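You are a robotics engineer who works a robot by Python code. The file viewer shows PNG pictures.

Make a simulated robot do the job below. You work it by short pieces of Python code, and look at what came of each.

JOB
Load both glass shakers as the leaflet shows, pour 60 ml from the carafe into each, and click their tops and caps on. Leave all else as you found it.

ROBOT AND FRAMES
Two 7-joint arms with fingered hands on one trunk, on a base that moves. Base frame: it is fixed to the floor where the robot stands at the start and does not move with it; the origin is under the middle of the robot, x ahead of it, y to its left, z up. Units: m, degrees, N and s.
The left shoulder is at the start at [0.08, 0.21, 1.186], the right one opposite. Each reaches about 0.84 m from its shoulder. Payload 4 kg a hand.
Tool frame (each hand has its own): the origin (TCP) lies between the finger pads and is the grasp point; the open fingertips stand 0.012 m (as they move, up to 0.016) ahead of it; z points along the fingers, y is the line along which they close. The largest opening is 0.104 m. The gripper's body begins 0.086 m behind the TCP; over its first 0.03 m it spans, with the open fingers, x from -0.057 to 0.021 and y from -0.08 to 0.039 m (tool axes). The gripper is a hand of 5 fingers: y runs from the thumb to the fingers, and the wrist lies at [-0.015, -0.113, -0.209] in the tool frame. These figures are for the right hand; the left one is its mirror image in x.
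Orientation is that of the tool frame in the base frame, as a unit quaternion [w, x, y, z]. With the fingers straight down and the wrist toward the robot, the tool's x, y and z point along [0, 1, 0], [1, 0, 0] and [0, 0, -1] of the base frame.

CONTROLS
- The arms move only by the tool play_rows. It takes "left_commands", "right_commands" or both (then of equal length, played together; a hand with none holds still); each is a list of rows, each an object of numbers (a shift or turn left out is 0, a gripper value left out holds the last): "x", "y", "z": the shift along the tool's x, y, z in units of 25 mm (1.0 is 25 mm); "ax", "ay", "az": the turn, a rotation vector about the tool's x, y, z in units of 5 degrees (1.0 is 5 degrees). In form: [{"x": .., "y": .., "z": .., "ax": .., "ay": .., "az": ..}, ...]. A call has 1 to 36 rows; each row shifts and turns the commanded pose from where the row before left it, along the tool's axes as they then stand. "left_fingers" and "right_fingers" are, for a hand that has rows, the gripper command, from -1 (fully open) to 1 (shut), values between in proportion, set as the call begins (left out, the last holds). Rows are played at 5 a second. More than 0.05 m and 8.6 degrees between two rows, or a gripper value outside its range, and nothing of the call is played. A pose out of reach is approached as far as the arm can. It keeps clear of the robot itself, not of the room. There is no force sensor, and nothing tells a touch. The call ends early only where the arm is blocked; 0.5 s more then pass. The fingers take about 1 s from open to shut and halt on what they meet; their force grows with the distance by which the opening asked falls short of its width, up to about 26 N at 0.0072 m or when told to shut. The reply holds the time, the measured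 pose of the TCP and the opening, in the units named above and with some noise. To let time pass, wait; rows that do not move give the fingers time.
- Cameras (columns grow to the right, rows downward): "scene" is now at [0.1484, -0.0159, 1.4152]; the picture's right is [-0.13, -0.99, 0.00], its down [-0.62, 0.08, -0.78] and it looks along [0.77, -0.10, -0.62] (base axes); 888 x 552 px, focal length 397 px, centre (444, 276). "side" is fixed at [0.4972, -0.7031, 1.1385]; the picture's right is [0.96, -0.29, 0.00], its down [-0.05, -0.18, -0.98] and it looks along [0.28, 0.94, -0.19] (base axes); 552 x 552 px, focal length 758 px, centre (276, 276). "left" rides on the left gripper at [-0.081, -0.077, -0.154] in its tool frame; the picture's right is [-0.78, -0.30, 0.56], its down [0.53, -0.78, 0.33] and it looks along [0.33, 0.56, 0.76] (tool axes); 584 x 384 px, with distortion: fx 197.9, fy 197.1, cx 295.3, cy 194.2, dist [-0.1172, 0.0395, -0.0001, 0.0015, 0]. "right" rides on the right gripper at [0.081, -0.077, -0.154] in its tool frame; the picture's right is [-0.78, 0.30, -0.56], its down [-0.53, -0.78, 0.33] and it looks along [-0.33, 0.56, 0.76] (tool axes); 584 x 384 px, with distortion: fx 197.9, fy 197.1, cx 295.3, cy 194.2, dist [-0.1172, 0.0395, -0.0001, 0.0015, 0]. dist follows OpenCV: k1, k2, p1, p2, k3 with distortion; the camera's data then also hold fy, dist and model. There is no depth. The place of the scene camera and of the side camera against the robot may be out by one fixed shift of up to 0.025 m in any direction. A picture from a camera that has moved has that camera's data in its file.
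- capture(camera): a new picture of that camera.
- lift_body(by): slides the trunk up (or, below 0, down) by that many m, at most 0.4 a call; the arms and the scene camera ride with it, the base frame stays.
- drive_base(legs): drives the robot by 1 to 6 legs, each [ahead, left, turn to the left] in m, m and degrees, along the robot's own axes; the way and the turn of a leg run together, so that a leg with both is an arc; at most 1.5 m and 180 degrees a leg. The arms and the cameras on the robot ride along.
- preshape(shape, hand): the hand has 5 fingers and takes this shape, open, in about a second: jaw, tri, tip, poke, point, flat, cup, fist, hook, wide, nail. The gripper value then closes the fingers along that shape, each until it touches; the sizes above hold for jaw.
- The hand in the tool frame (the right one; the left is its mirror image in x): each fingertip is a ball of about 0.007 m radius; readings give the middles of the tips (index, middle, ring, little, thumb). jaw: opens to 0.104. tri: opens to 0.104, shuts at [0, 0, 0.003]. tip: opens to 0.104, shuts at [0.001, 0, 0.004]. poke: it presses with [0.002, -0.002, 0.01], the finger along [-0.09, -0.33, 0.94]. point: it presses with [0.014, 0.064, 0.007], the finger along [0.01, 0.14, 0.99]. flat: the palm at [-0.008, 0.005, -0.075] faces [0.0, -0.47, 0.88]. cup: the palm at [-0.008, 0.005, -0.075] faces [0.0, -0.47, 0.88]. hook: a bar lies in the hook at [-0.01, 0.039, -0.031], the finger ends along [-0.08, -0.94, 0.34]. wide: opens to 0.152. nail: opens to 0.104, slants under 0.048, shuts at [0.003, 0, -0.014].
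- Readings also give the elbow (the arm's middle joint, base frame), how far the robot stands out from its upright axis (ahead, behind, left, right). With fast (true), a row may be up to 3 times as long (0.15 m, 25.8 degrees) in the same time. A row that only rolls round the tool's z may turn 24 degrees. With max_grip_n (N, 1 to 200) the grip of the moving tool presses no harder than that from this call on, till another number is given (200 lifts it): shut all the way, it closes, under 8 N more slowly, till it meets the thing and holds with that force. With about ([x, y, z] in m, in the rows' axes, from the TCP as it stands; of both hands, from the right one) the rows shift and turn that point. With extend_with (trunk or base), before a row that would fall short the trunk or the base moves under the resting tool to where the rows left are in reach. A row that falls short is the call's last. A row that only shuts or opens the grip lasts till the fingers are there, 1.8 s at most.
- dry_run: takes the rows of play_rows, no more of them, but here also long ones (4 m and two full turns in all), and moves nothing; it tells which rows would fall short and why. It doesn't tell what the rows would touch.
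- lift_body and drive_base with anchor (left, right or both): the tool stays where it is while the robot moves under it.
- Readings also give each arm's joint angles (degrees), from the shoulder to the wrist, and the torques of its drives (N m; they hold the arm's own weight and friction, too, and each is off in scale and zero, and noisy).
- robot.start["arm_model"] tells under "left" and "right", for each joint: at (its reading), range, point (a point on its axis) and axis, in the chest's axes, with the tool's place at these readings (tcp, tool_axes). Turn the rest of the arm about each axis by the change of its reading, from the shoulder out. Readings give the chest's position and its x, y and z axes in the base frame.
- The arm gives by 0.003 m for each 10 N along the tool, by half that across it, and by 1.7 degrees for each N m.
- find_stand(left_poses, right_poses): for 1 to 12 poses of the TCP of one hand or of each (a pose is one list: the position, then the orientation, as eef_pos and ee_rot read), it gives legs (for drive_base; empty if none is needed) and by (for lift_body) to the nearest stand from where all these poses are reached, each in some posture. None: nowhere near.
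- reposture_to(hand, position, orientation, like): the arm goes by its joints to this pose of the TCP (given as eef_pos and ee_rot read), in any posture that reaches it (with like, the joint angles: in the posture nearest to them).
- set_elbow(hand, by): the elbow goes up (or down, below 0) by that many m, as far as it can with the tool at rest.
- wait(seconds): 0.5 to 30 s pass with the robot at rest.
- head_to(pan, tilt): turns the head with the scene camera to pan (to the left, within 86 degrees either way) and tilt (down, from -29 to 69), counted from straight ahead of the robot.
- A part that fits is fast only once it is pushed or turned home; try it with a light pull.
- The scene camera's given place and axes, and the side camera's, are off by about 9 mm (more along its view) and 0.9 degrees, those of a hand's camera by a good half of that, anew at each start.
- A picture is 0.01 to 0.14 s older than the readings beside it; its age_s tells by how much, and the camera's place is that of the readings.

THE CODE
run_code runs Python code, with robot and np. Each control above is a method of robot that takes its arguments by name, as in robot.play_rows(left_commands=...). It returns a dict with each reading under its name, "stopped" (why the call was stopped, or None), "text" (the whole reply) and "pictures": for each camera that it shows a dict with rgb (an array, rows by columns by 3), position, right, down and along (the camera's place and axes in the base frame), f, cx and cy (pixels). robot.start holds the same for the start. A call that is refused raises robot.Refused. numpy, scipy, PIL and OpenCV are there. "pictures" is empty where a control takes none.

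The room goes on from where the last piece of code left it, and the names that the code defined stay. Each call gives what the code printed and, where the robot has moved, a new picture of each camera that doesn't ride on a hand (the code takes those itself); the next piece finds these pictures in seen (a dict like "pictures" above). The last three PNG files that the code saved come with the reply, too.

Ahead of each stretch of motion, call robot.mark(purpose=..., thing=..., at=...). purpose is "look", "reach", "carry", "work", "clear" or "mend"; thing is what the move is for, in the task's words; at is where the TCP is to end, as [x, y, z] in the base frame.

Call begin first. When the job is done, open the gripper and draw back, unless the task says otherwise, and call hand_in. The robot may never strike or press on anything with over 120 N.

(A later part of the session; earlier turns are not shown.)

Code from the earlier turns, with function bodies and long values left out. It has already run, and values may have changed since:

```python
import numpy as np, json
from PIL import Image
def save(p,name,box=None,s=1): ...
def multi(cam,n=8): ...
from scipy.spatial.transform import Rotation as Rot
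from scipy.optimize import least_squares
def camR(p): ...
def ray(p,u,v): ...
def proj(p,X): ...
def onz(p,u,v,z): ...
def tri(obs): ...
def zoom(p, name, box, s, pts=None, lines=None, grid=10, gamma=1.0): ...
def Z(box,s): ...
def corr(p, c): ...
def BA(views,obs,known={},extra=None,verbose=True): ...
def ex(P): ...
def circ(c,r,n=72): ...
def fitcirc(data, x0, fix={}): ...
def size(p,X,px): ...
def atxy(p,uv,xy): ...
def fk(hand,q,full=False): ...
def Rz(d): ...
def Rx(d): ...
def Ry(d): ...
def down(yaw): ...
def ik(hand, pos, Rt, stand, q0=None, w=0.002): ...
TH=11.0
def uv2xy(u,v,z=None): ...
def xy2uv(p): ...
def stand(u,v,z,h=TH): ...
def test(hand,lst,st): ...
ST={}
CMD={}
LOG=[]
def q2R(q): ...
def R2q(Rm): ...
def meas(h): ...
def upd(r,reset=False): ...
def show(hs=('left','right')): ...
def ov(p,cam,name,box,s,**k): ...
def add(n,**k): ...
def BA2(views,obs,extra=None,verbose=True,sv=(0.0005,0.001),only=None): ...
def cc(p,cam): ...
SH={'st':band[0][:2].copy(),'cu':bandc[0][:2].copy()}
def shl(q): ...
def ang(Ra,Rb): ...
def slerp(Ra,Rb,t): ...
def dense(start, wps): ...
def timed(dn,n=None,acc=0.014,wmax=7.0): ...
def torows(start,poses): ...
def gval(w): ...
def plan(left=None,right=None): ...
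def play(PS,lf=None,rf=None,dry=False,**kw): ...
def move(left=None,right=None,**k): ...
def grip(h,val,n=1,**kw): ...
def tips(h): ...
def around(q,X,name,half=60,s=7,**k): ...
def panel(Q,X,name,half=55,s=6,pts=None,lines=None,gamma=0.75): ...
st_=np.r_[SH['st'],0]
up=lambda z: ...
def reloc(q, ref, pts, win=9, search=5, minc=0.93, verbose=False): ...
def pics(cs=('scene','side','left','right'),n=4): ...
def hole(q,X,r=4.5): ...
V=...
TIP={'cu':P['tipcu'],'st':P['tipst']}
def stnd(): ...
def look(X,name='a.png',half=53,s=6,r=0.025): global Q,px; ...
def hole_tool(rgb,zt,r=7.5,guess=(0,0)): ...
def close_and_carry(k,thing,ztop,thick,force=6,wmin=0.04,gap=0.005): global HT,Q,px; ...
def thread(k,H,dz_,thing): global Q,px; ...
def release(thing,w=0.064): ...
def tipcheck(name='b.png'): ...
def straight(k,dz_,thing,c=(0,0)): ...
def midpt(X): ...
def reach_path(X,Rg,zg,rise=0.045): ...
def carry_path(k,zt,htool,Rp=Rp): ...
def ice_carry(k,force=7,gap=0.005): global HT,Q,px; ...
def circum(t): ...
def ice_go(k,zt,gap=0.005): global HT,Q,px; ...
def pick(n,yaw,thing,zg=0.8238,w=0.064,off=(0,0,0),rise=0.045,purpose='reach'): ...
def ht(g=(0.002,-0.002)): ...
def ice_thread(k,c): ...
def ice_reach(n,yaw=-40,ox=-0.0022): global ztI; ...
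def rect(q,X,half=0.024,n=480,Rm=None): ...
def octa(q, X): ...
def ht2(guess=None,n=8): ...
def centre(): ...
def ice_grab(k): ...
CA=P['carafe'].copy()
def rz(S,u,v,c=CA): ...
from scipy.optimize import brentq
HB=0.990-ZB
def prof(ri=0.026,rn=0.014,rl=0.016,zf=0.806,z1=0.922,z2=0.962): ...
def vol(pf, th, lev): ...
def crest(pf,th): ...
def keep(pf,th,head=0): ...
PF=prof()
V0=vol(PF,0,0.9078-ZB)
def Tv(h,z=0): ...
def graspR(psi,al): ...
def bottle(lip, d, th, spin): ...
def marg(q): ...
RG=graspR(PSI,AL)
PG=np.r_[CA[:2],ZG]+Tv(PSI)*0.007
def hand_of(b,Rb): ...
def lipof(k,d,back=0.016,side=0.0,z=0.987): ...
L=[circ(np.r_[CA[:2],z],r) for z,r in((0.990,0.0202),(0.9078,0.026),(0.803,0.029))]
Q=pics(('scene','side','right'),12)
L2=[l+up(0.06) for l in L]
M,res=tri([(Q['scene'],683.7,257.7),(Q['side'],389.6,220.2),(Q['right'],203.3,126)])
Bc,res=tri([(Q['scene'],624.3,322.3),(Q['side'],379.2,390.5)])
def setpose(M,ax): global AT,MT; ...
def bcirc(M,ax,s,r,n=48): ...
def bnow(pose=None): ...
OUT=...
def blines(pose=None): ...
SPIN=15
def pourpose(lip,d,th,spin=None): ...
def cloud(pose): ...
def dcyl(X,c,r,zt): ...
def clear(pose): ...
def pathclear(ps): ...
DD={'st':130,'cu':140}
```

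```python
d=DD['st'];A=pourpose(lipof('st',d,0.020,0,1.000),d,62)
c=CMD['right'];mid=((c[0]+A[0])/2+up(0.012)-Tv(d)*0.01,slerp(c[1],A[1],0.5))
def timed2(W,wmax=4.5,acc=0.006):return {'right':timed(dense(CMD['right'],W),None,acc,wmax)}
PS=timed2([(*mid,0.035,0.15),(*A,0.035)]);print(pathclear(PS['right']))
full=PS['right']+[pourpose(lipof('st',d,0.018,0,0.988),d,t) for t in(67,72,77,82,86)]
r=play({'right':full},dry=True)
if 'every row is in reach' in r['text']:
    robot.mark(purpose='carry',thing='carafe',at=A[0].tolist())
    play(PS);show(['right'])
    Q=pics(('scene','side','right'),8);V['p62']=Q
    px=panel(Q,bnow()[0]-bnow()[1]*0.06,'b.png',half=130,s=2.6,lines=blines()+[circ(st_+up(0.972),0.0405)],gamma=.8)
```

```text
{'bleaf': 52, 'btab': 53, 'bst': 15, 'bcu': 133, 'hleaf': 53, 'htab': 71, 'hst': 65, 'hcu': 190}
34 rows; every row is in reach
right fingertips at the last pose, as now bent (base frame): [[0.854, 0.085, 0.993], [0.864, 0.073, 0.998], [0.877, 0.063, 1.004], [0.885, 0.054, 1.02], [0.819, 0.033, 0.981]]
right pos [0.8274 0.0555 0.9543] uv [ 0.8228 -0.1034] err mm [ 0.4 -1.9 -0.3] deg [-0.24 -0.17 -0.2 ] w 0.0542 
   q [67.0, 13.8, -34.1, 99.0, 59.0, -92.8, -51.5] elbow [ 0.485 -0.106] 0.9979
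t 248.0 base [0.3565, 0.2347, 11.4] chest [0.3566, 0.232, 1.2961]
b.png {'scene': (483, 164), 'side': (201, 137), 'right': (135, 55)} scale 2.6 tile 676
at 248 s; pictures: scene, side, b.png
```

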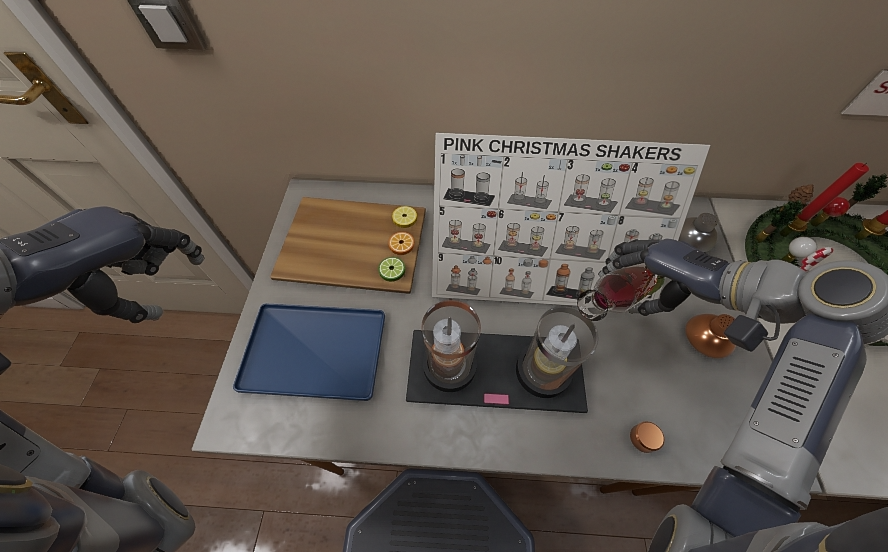

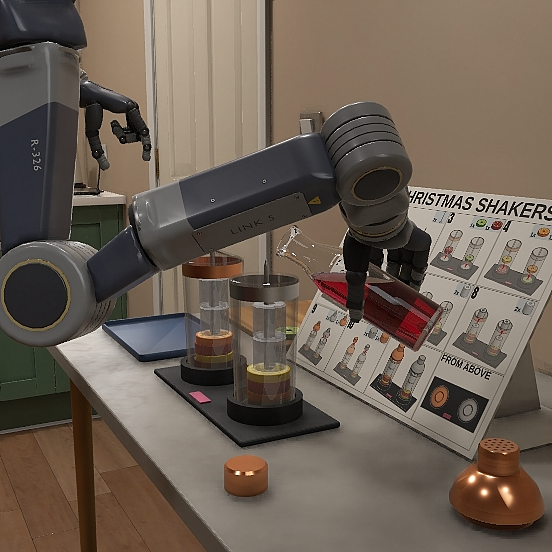

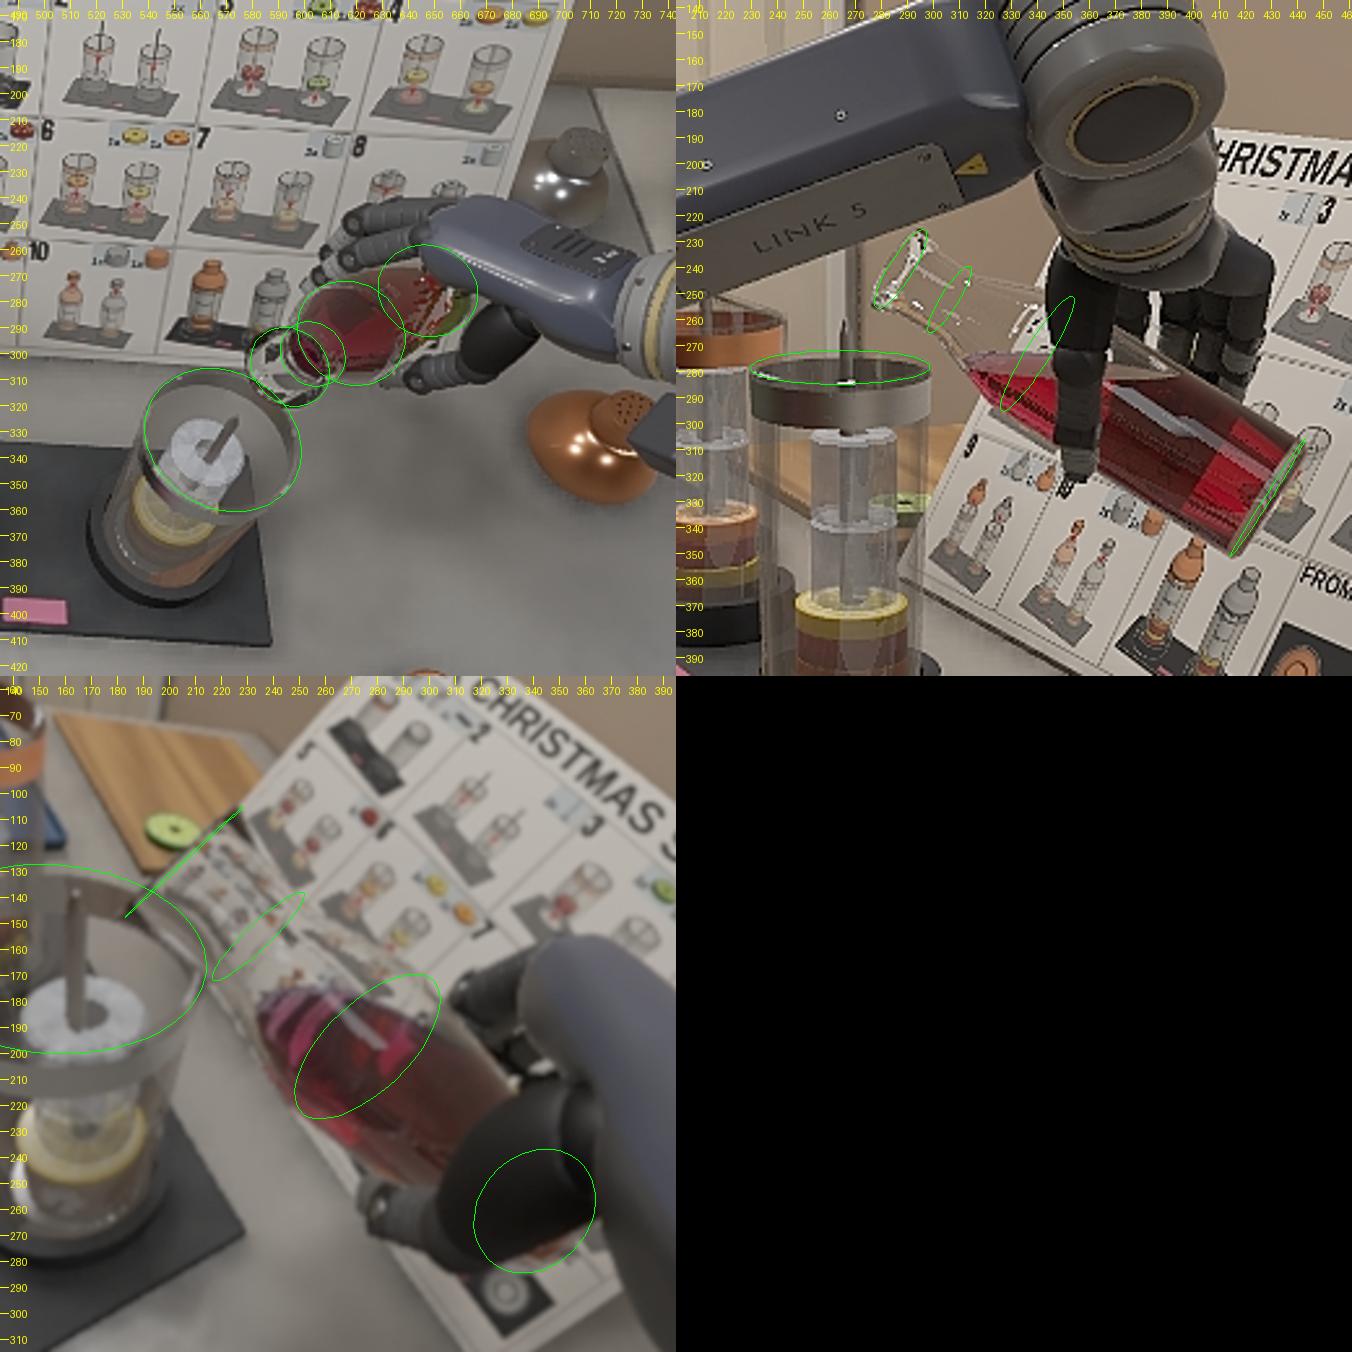

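```python
def surf(Vv,pf=None,pose=None):
    pf=pf or PF;M,ax=bnow(pose);th=np.degrees(np.arccos(ax[2]));lev=brentq(lambda l:vol(pf,th,l)-Vv,-0.03,0.25)
    b=M-ax*HB;hi=up(1)-ax*ax[2];hi/=np.linalg.norm(hi);sd=np.cross(ax,hi);s,r=pf
    x=(lev-s*ax[2])/hi[2];ok=np.abs(x)<r;y=np.sqrt(np.clip(r*r-x*x,0,None))
    a=(b+s[:,None]*ax+x[:,None]*hi)[ok];w=(y[:,None]*sd)[ok]
    print('tilt',round(th,2),'plane-crest mm',round((lev-crest(pf,th))*1000,1));return np.vstack([a+w,(a-w)[::-1],(a+w)[:1]])
def bsil(q,pose=None):
    M,ax=bnow(pose);n=np.cross(ax,M-ax*0.09-q['position']);n/=np.linalg.norm(n)
    return [np.array([M-ax*s+sg*r*n for s,r in OUT]) for sg in(1,-1)]
def sideview(S,Vv,name,box=(255,215,470,365),s=6,ov=True):
    zoom(S,name,box,s,pts=proj(S,np.vstack([surf(Vv)[::6],*bsil(S),blines()[0][::3]])) if ov else None,gamma=.85)
sideview(Q['side'],V0,'a.png')
def tilt(k,th,z=0.988,back=0.018,step=3.0,hold=0):
    global TH_NOW,LIP
    l1=lipof(k,DD[k],back,0,z);n=max(1,int(np.ceil(abs(th-TH_NOW)/step)))
    f=np.linspace(0,1,n+1)[1:];f=f if n<3 else 0.5*f+0.5*(f*f*(3-2*f))
    ps=[pourpose(LIP+(l1-LIP)*t,DD[k],TH_NOW+(th-TH_NOW)*t) for t in f];ps+=[ps[-1]]*hold
    play({'right':ps});TH_NOW=th;LIP=l1
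TH_NOW=62;LIP=lipof('st',d,0.020,0,1.000)
robot.mark(purpose='work',thing='pour 60 ml from the carafe into the steel shaker',at=pourpose(lipof('st',d,0.018,0,0.988),d,81)[0].tolist())
tilt('st',73,step=2.2);show(['right'])
Q=pics(('scene','side','right'),8);V['p73']=Q
sideview(Q['side'],V0,'b.png')
lp=LIP
px=panel(Q,LIP,'c.png',half=55,s=5.5,pts=[LIP,LIP*[1,1,0]+up(0.972)],lines=blines()[:1]+[circ(st_+up(0.972),0.037)],gamma=.8)
```

```text
tilt 62.0 plane-crest mm -23.6
right pos [0.8307 0.0533 0.9649] uv [ 0.8256 -0.1062] err mm [ 0.  -1.1  1.5] deg [-0.12 -0.05 -0.18] w 0.0535 
   q [67.9, 9.7, -34.5, 106.2, 53.6, -89.9, -57.7] elbow [ 0.479 -0.084] 0.996
t 249.5 base [0.3565, 0.2347, 11.4] chest [0.3565, 0.2321, 1.2961]
tilt 73.0 plane-crest mm -6.4
c.png {'scene': (526, 264), 'side': (223, 210), 'right': (135, 85)} scale 5.5 tile 605
at 250 s; pictures: scene, side, a.png, b.png, c.png
```

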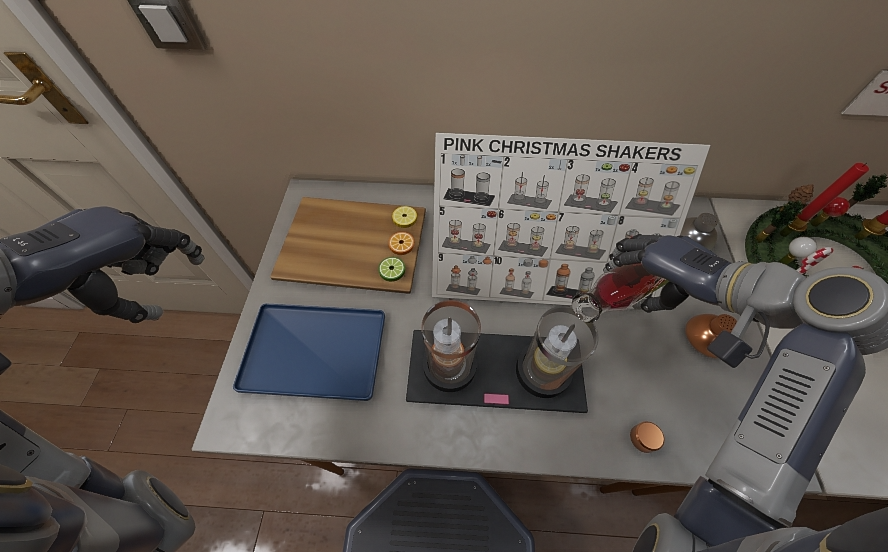

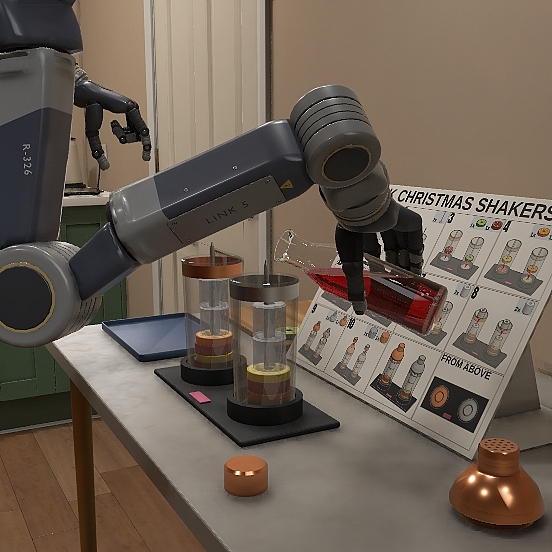

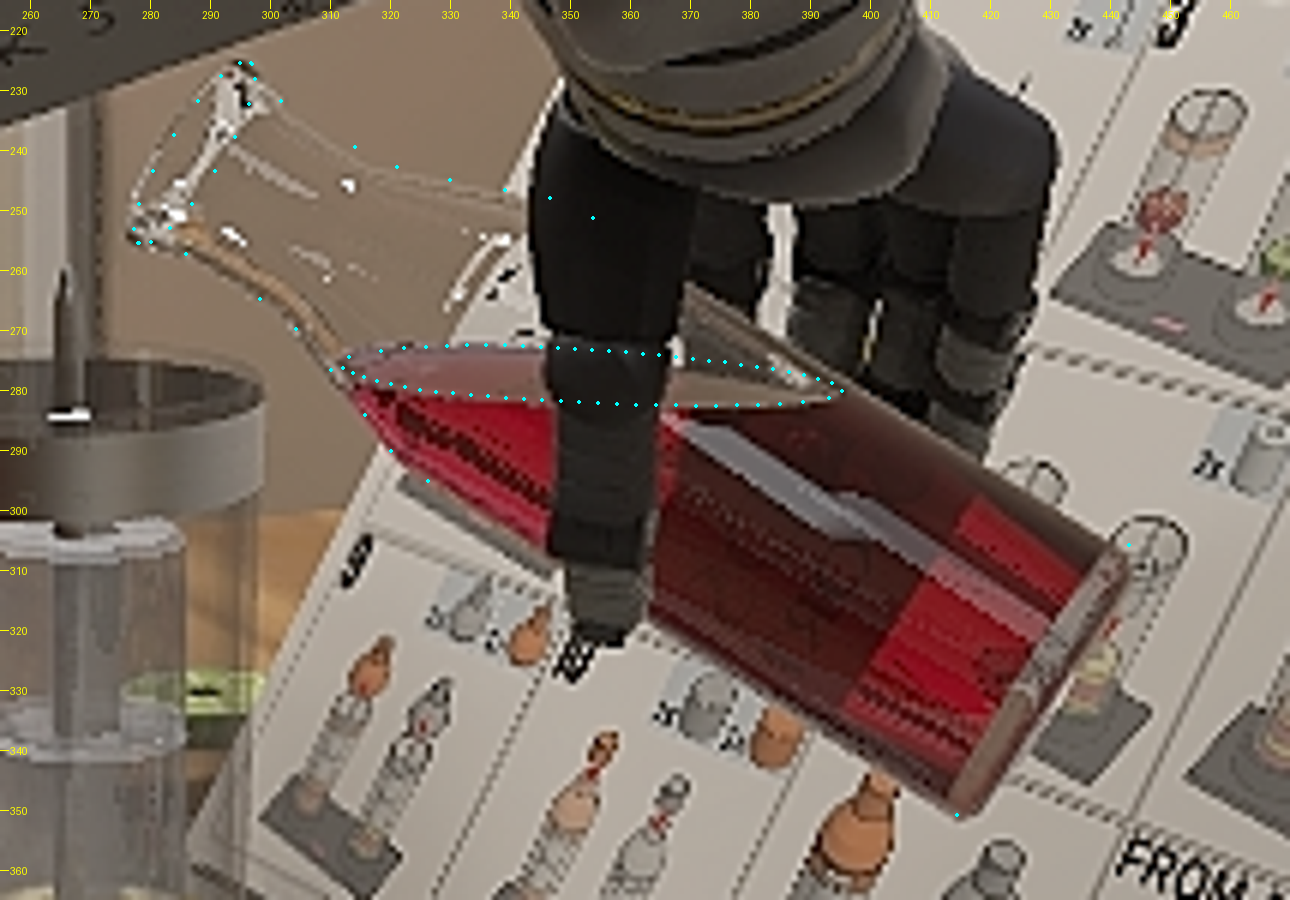

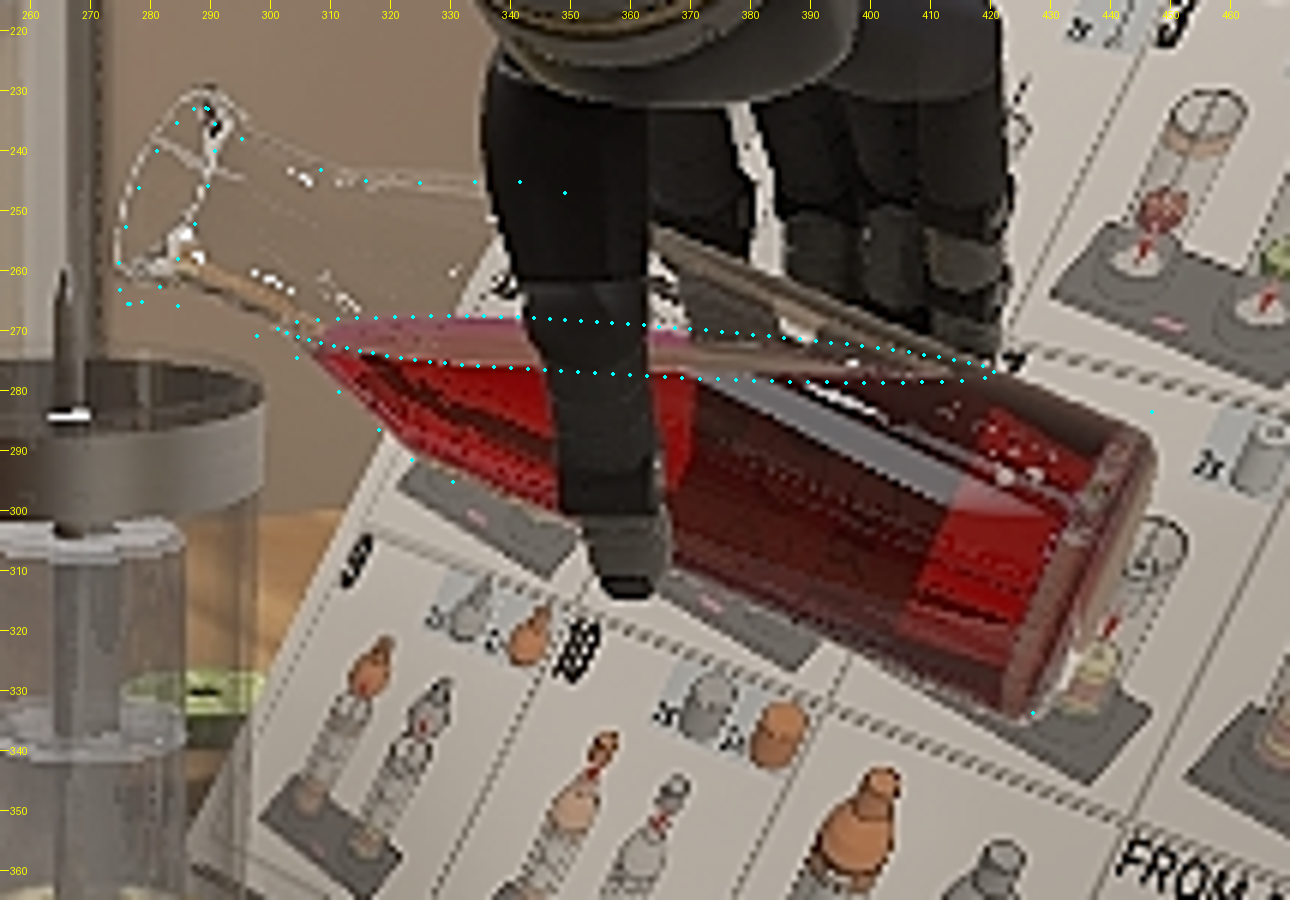

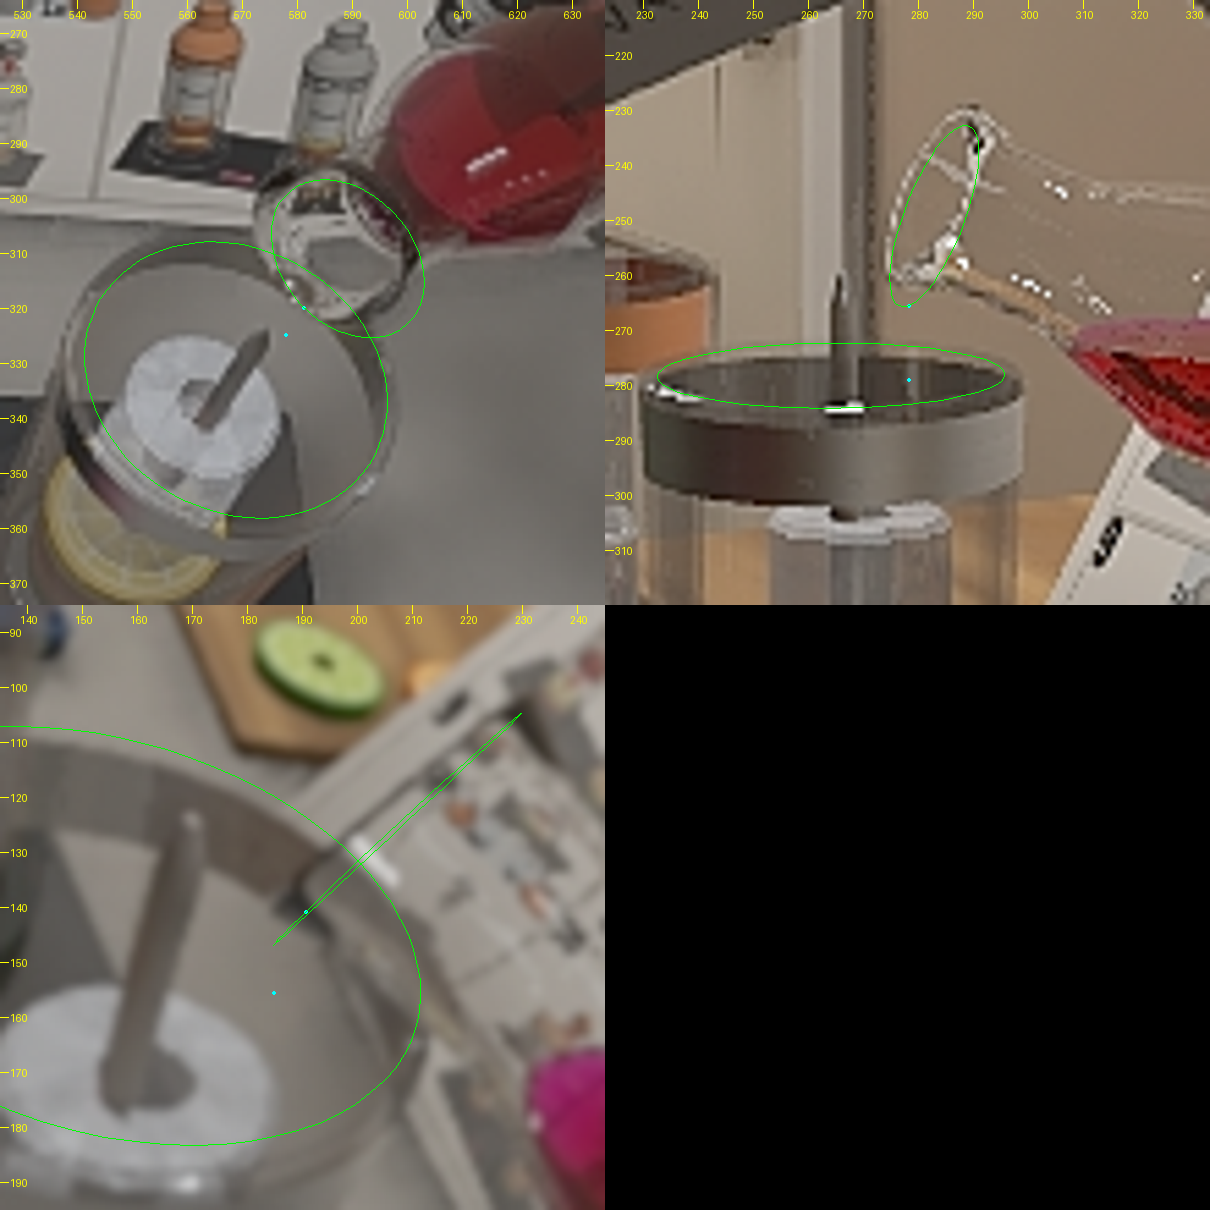

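```python
print(ST['right_fingertips'],ST['right_grip_width'])
for l in LOG[-4:]:print(l['clock'],l['right_fingertips'],l['right_grip_width'])
r=upd(robot.wait(seconds=1.0));print(ST['clock'],ST['right_fingertips'],ST['right_grip_width'])
Q=pics(('scene','side','right'),8)
sideview(Q['side'],V0,'b.png')
ims=[zoom(v['right'],None,(170,90,390,310),3,gamma=.6) for v in(V['lift'],V['p62'],V['p73'],Q)]
o=Image.new('RGB',(1320,1320))
for i,im in enumerate(ims):o.paste(im,((i%2)*660,(i//2)*660))
o.save('a.png')
zoom(Q['scene'],'c.png',(560,220,720,340),7,gamma=.6,lines=[proj(Q['scene'],l) for l in blines()])
```

```text
[[0.0051, 0.0367, 0.0057], [-0.0119, 0.0367, 0.0043], [-0.0273, 0.0387, 0.0007], [-0.0425, 0.0413, -0.0115], [0.0022, -0.0246, 0.0033]] 0.0535
240.1 [[0.0058, 0.039, 0.0076], [-0.0106, 0.0362, 0.0037], [-0.0272, 0.0384, 0.0013], [-0.0425, 0.0413, -0.0115], [0.0015, -0.0248, 0.0021]] 0.0559
241.7 [[0.0045, 0.0396, 0.0057], [-0.0106, 0.0362, 0.0037], [-0.0284, 0.0393, 0.0015], [-0.0425, 0.0413, -0.0115], [0.0003, -0.0235, 0.0017]] 0.0552
248.0 [[0.0058, 0.0381, 0.0059], [-0.0106, 0.0362, 0.0037], [-0.0273, 0.0387, 0.0007], [-0.0425, 0.0413, -0.0115], [0.0003, -0.0235, 0.0017]] 0.0542
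249.5 [[0.0051, 0.0367, 0.0057], [-0.0119, 0.0367, 0.0043], [-0.0273, 0.0387, 0.0007], [-0.0425, 0.0413, -0.0115], [0.0022, -0.0246, 0.0033]] 0.0535
251.2 [[0.0051, 0.0367, 0.0057], [-0.0119, 0.0367, 0.0043], [-0.0291, 0.038, -0.0001], [-0.0425, 0.0413, -0.0115], [0.0028, -0.0234, 0.0032]] 0.0519
tilt 73.0 plane-crest mm -6.4
at 251 s; pictures: scene, side, b.png, a.png, c.png
```

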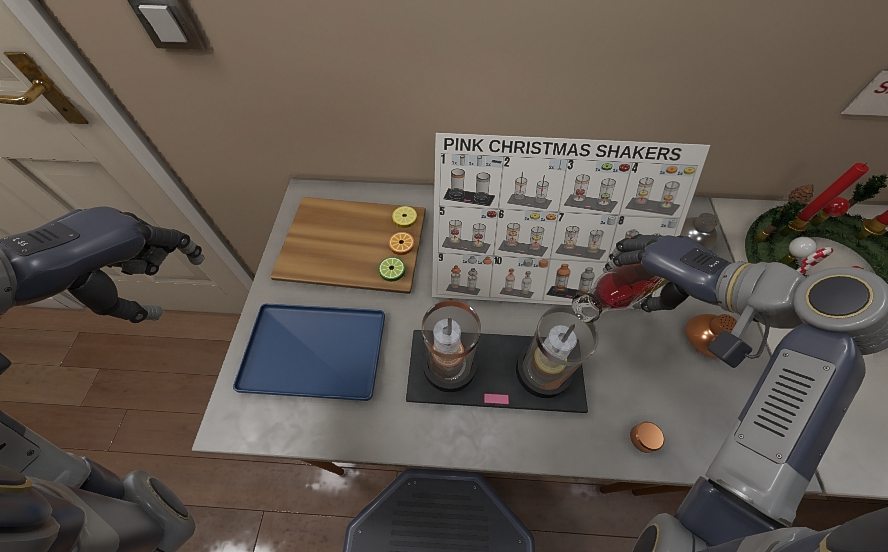

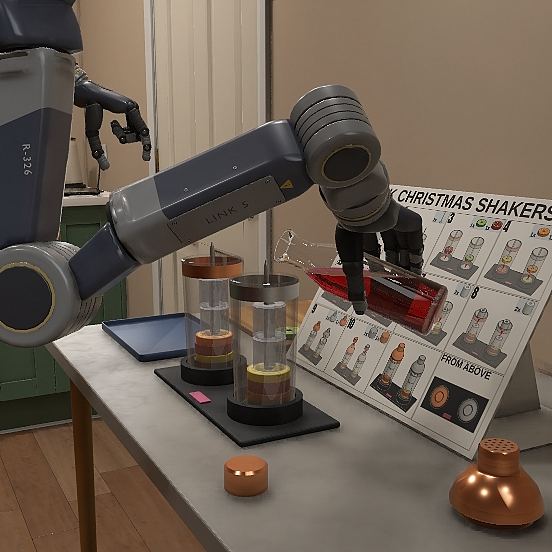

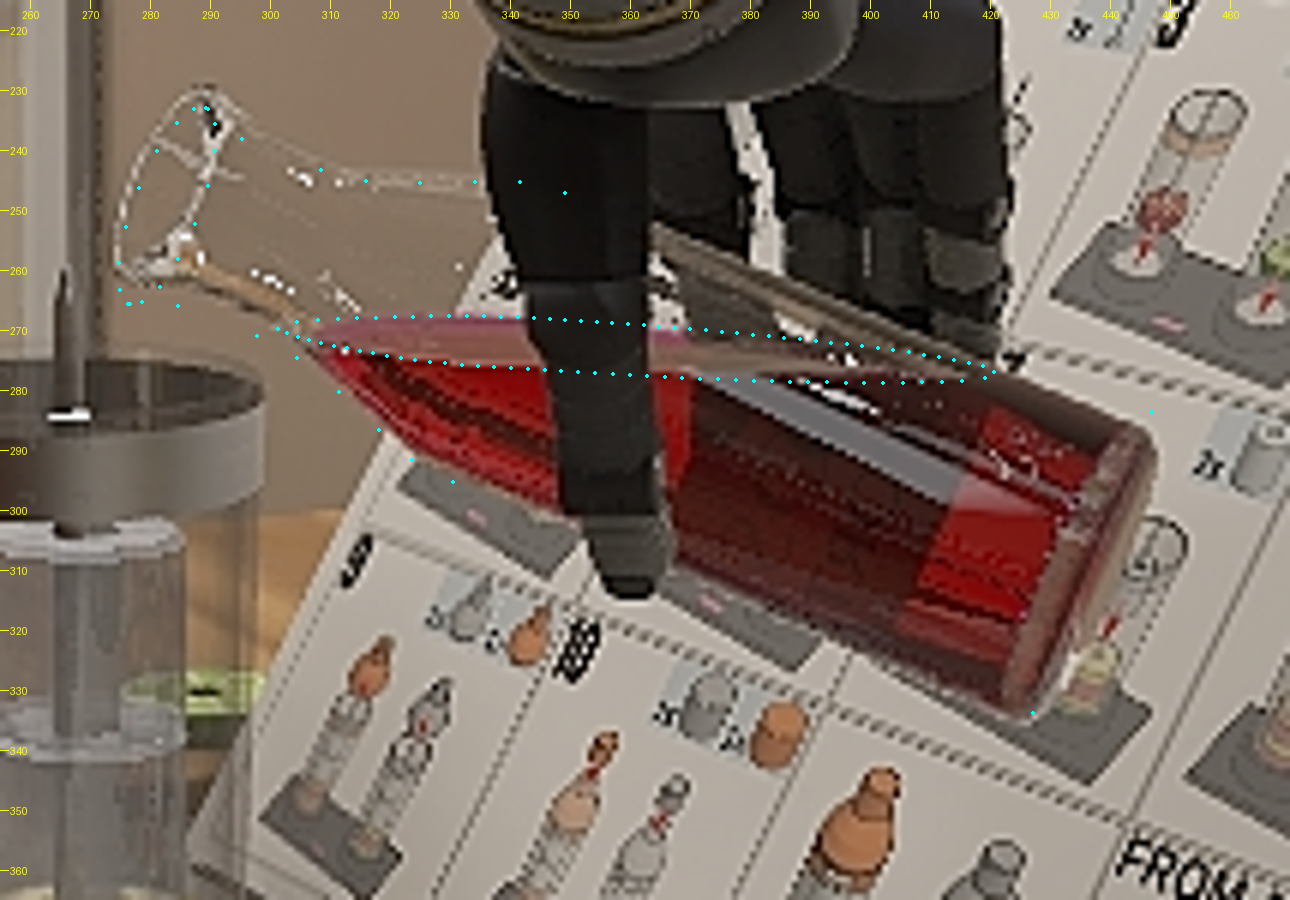

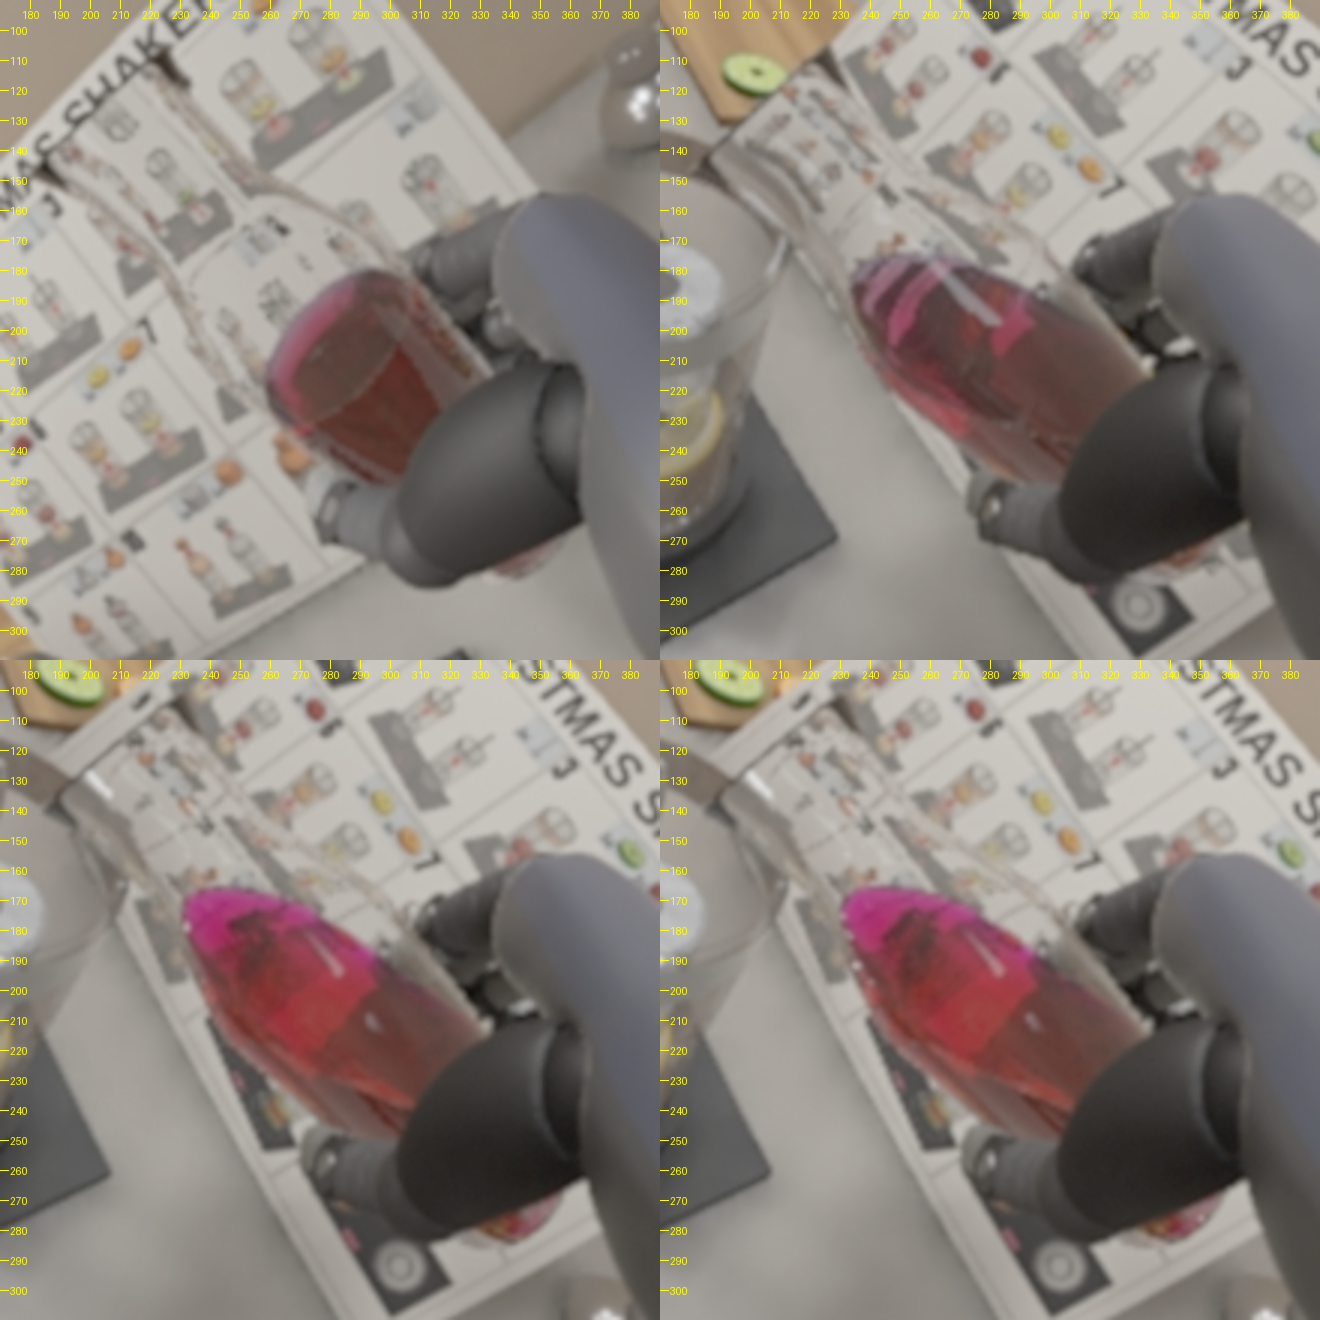

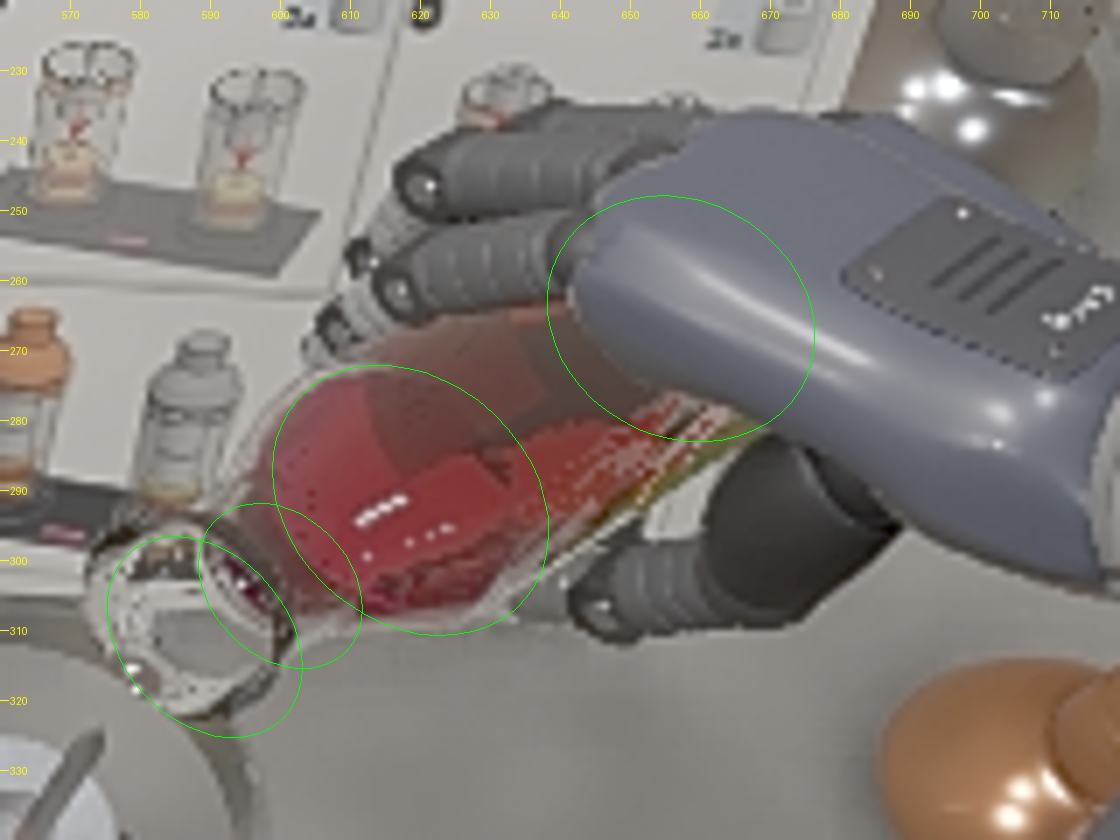

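```python
def fitpose(obs_c,obs_sil,obs_base=(),M0=None,ax0=None):
    # obs_c: (pic,u,v) of mouth centre; obs_sil: (pic,u,v) on the body's outline (r=0.029); obs_base: (pic,u,v) centre of base
    if M0 is None:M0,ax0=bnow()
    def un(x):
        return M0+x[:3],Rot.from_rotvec(x[3:]).apply(ax0)
    def f(x):
        M,ax=un(x);o=[]
        for q,u,v in obs_c:o+=list(proj(q,M)[0]-[u,v])
        for q,u,v in obs_base:o+=list(proj(q,M-ax*HB)[0]-[u,v])
        for q,u,v in obs_sil:
            c,dv=ray(q,u,v);n=np.cross(dv,ax);n/=np.linalg.norm(n);o.append((abs((M-c)@n)-0.0291)*900)
        return np.r_[o,x[:3]*30,x[3:]*3]
    s=least_squares(f,np.zeros(6),x_scale=0.01);M,ax=un(s.x);print('res',np.round(s.fun[:-6],1),'dM',np.round(s.x[:3]*1000,1),'tilt',round(np.degrees(np.arccos(ax[2])),2),'head',round(np.degrees(np.arctan2(ax[1],ax[0]))-TH,1));return M,ax
S=Q['side'];C=Q['scene']
M,ax=fitpose([(S,283.3,245.8),(C,587,307.7)],[(S,421,276.6),(S,444,286.3),(S,366,253),(S,370,311),(S,420,334),(S,340,297.5),(C,660,286),(C,640,300.5),(C,622,265.5)],[(S,436.5,312)])
setpose(M,ax);sideview(S,V0,'b.png')
zoom(Q['scene'],'c.png',(560,220,720,340),7,gamma=.6,lines=[proj(Q['scene'],l) for l in blines()[:1]+bsil(C)])
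```

```text
res [-0.1 -0.6  0.2  0.5  0.3  0.2 -0.4 -0.4 -0.1 -0.7 -0.2 -0.8 -1.3 -0.3 -2.3] dM [1.3 3.5 4.3] tilt 70.73 head 129.0
mouth in tool [ 0.1078  0.0142 -0.0442] axis [ 0.9491  0.0647 -0.3082]
tilt 70.73 plane-crest mm -10.1
at 251 s; pictures: b.png, c.png
```

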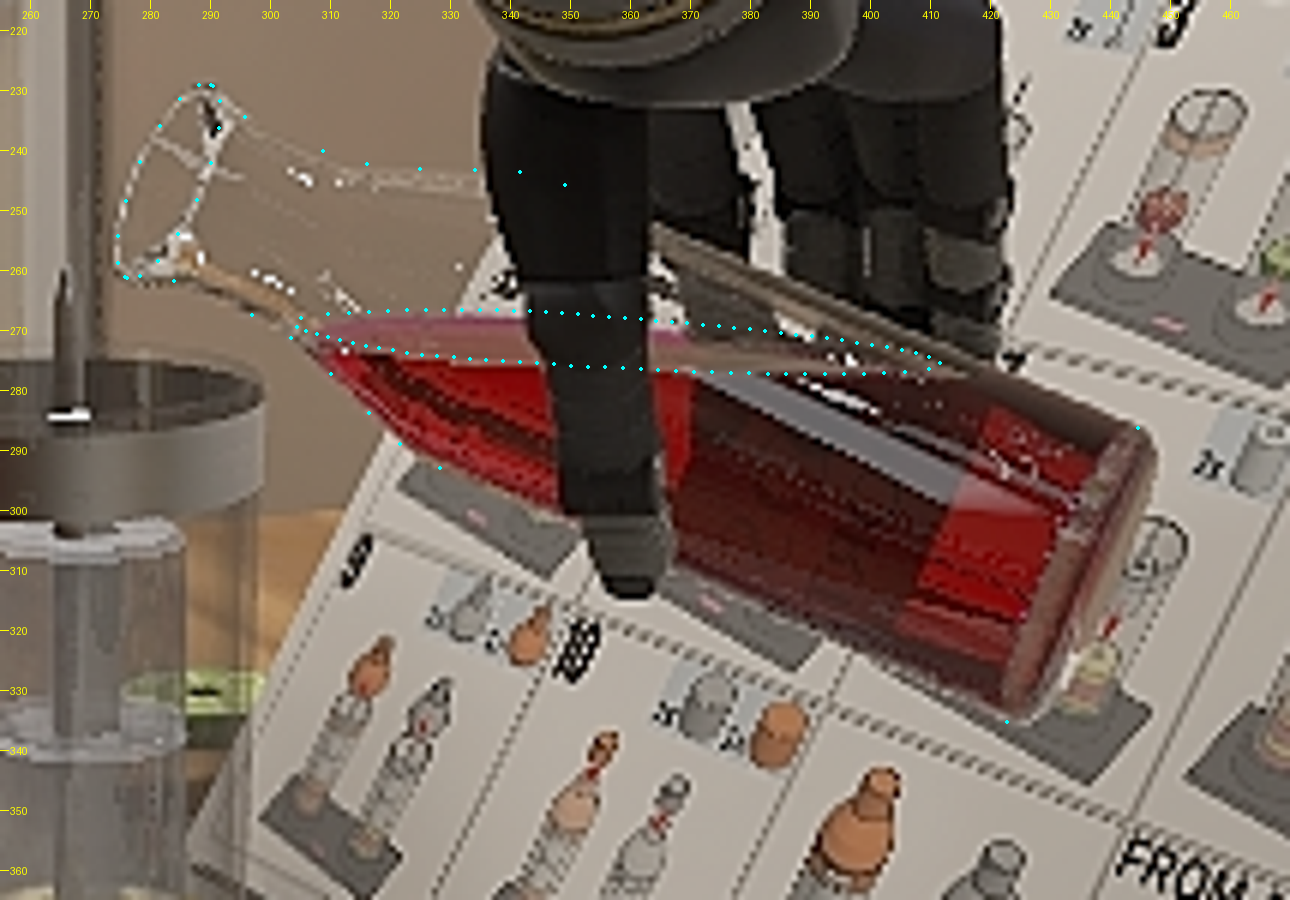

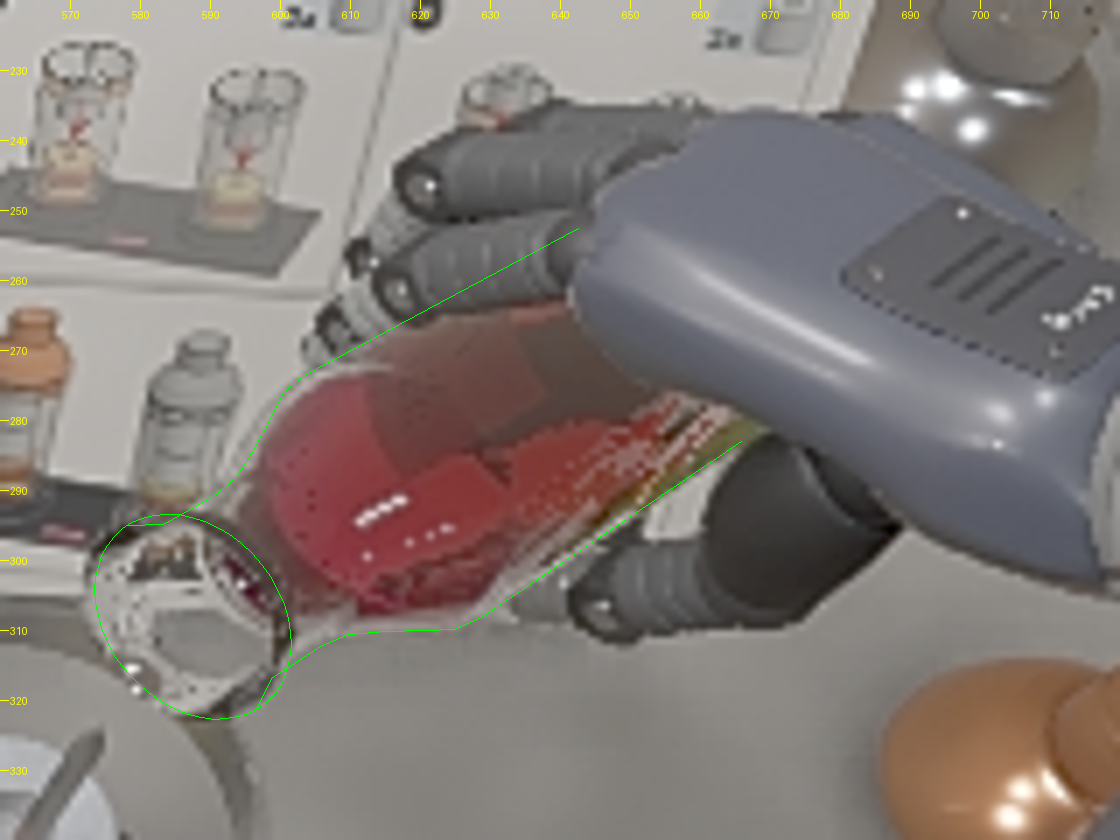

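```python
def lipnow():
    M,ax=bnow();lo=-up(1)+ax*ax[2];lo/=np.linalg.norm(lo);return M+lo*0.0202,np.degrees(np.arccos(ax[2]))
LIP,TH_NOW=lipnow()
tilt('st',76,z=0.988,back=0.017,step=1.3,hold=2);show(['right'])
Q=pics(('scene','side','right'),4);V['p76']=Q
sideview(Q['side'],V0,'b.png')
px=panel(Q,LIP,'c.png',half=55,s=5.5,pts=[LIP,LIP*[1,1,0]+up(0.972)],lines=blines()[:1],gamma=.8)
```

```text
right pos [0.8311 0.0496 0.9688] uv [ 0.8253 -0.1099] err mm [-1.  -1.5 -0.7] deg [-0.08  0.27  0.09] w 0.0518 
   q [68.3, 8.4, -34.5, 108.5, 52.0, -89.2, -61.8] elbow [ 0.472 -0.08 ] 0.995
t 252.7 base [0.3565, 0.2347, 11.4] chest [0.3565, 0.2321, 1.2961]
tilt 76.0 plane-crest mm -1.4
c.png {'scene': (525, 265), 'side': (222, 210), 'right': (137, 78)} scale 5.5 tile 605
at 253 s; pictures: scene, side, b.png, c.png
```

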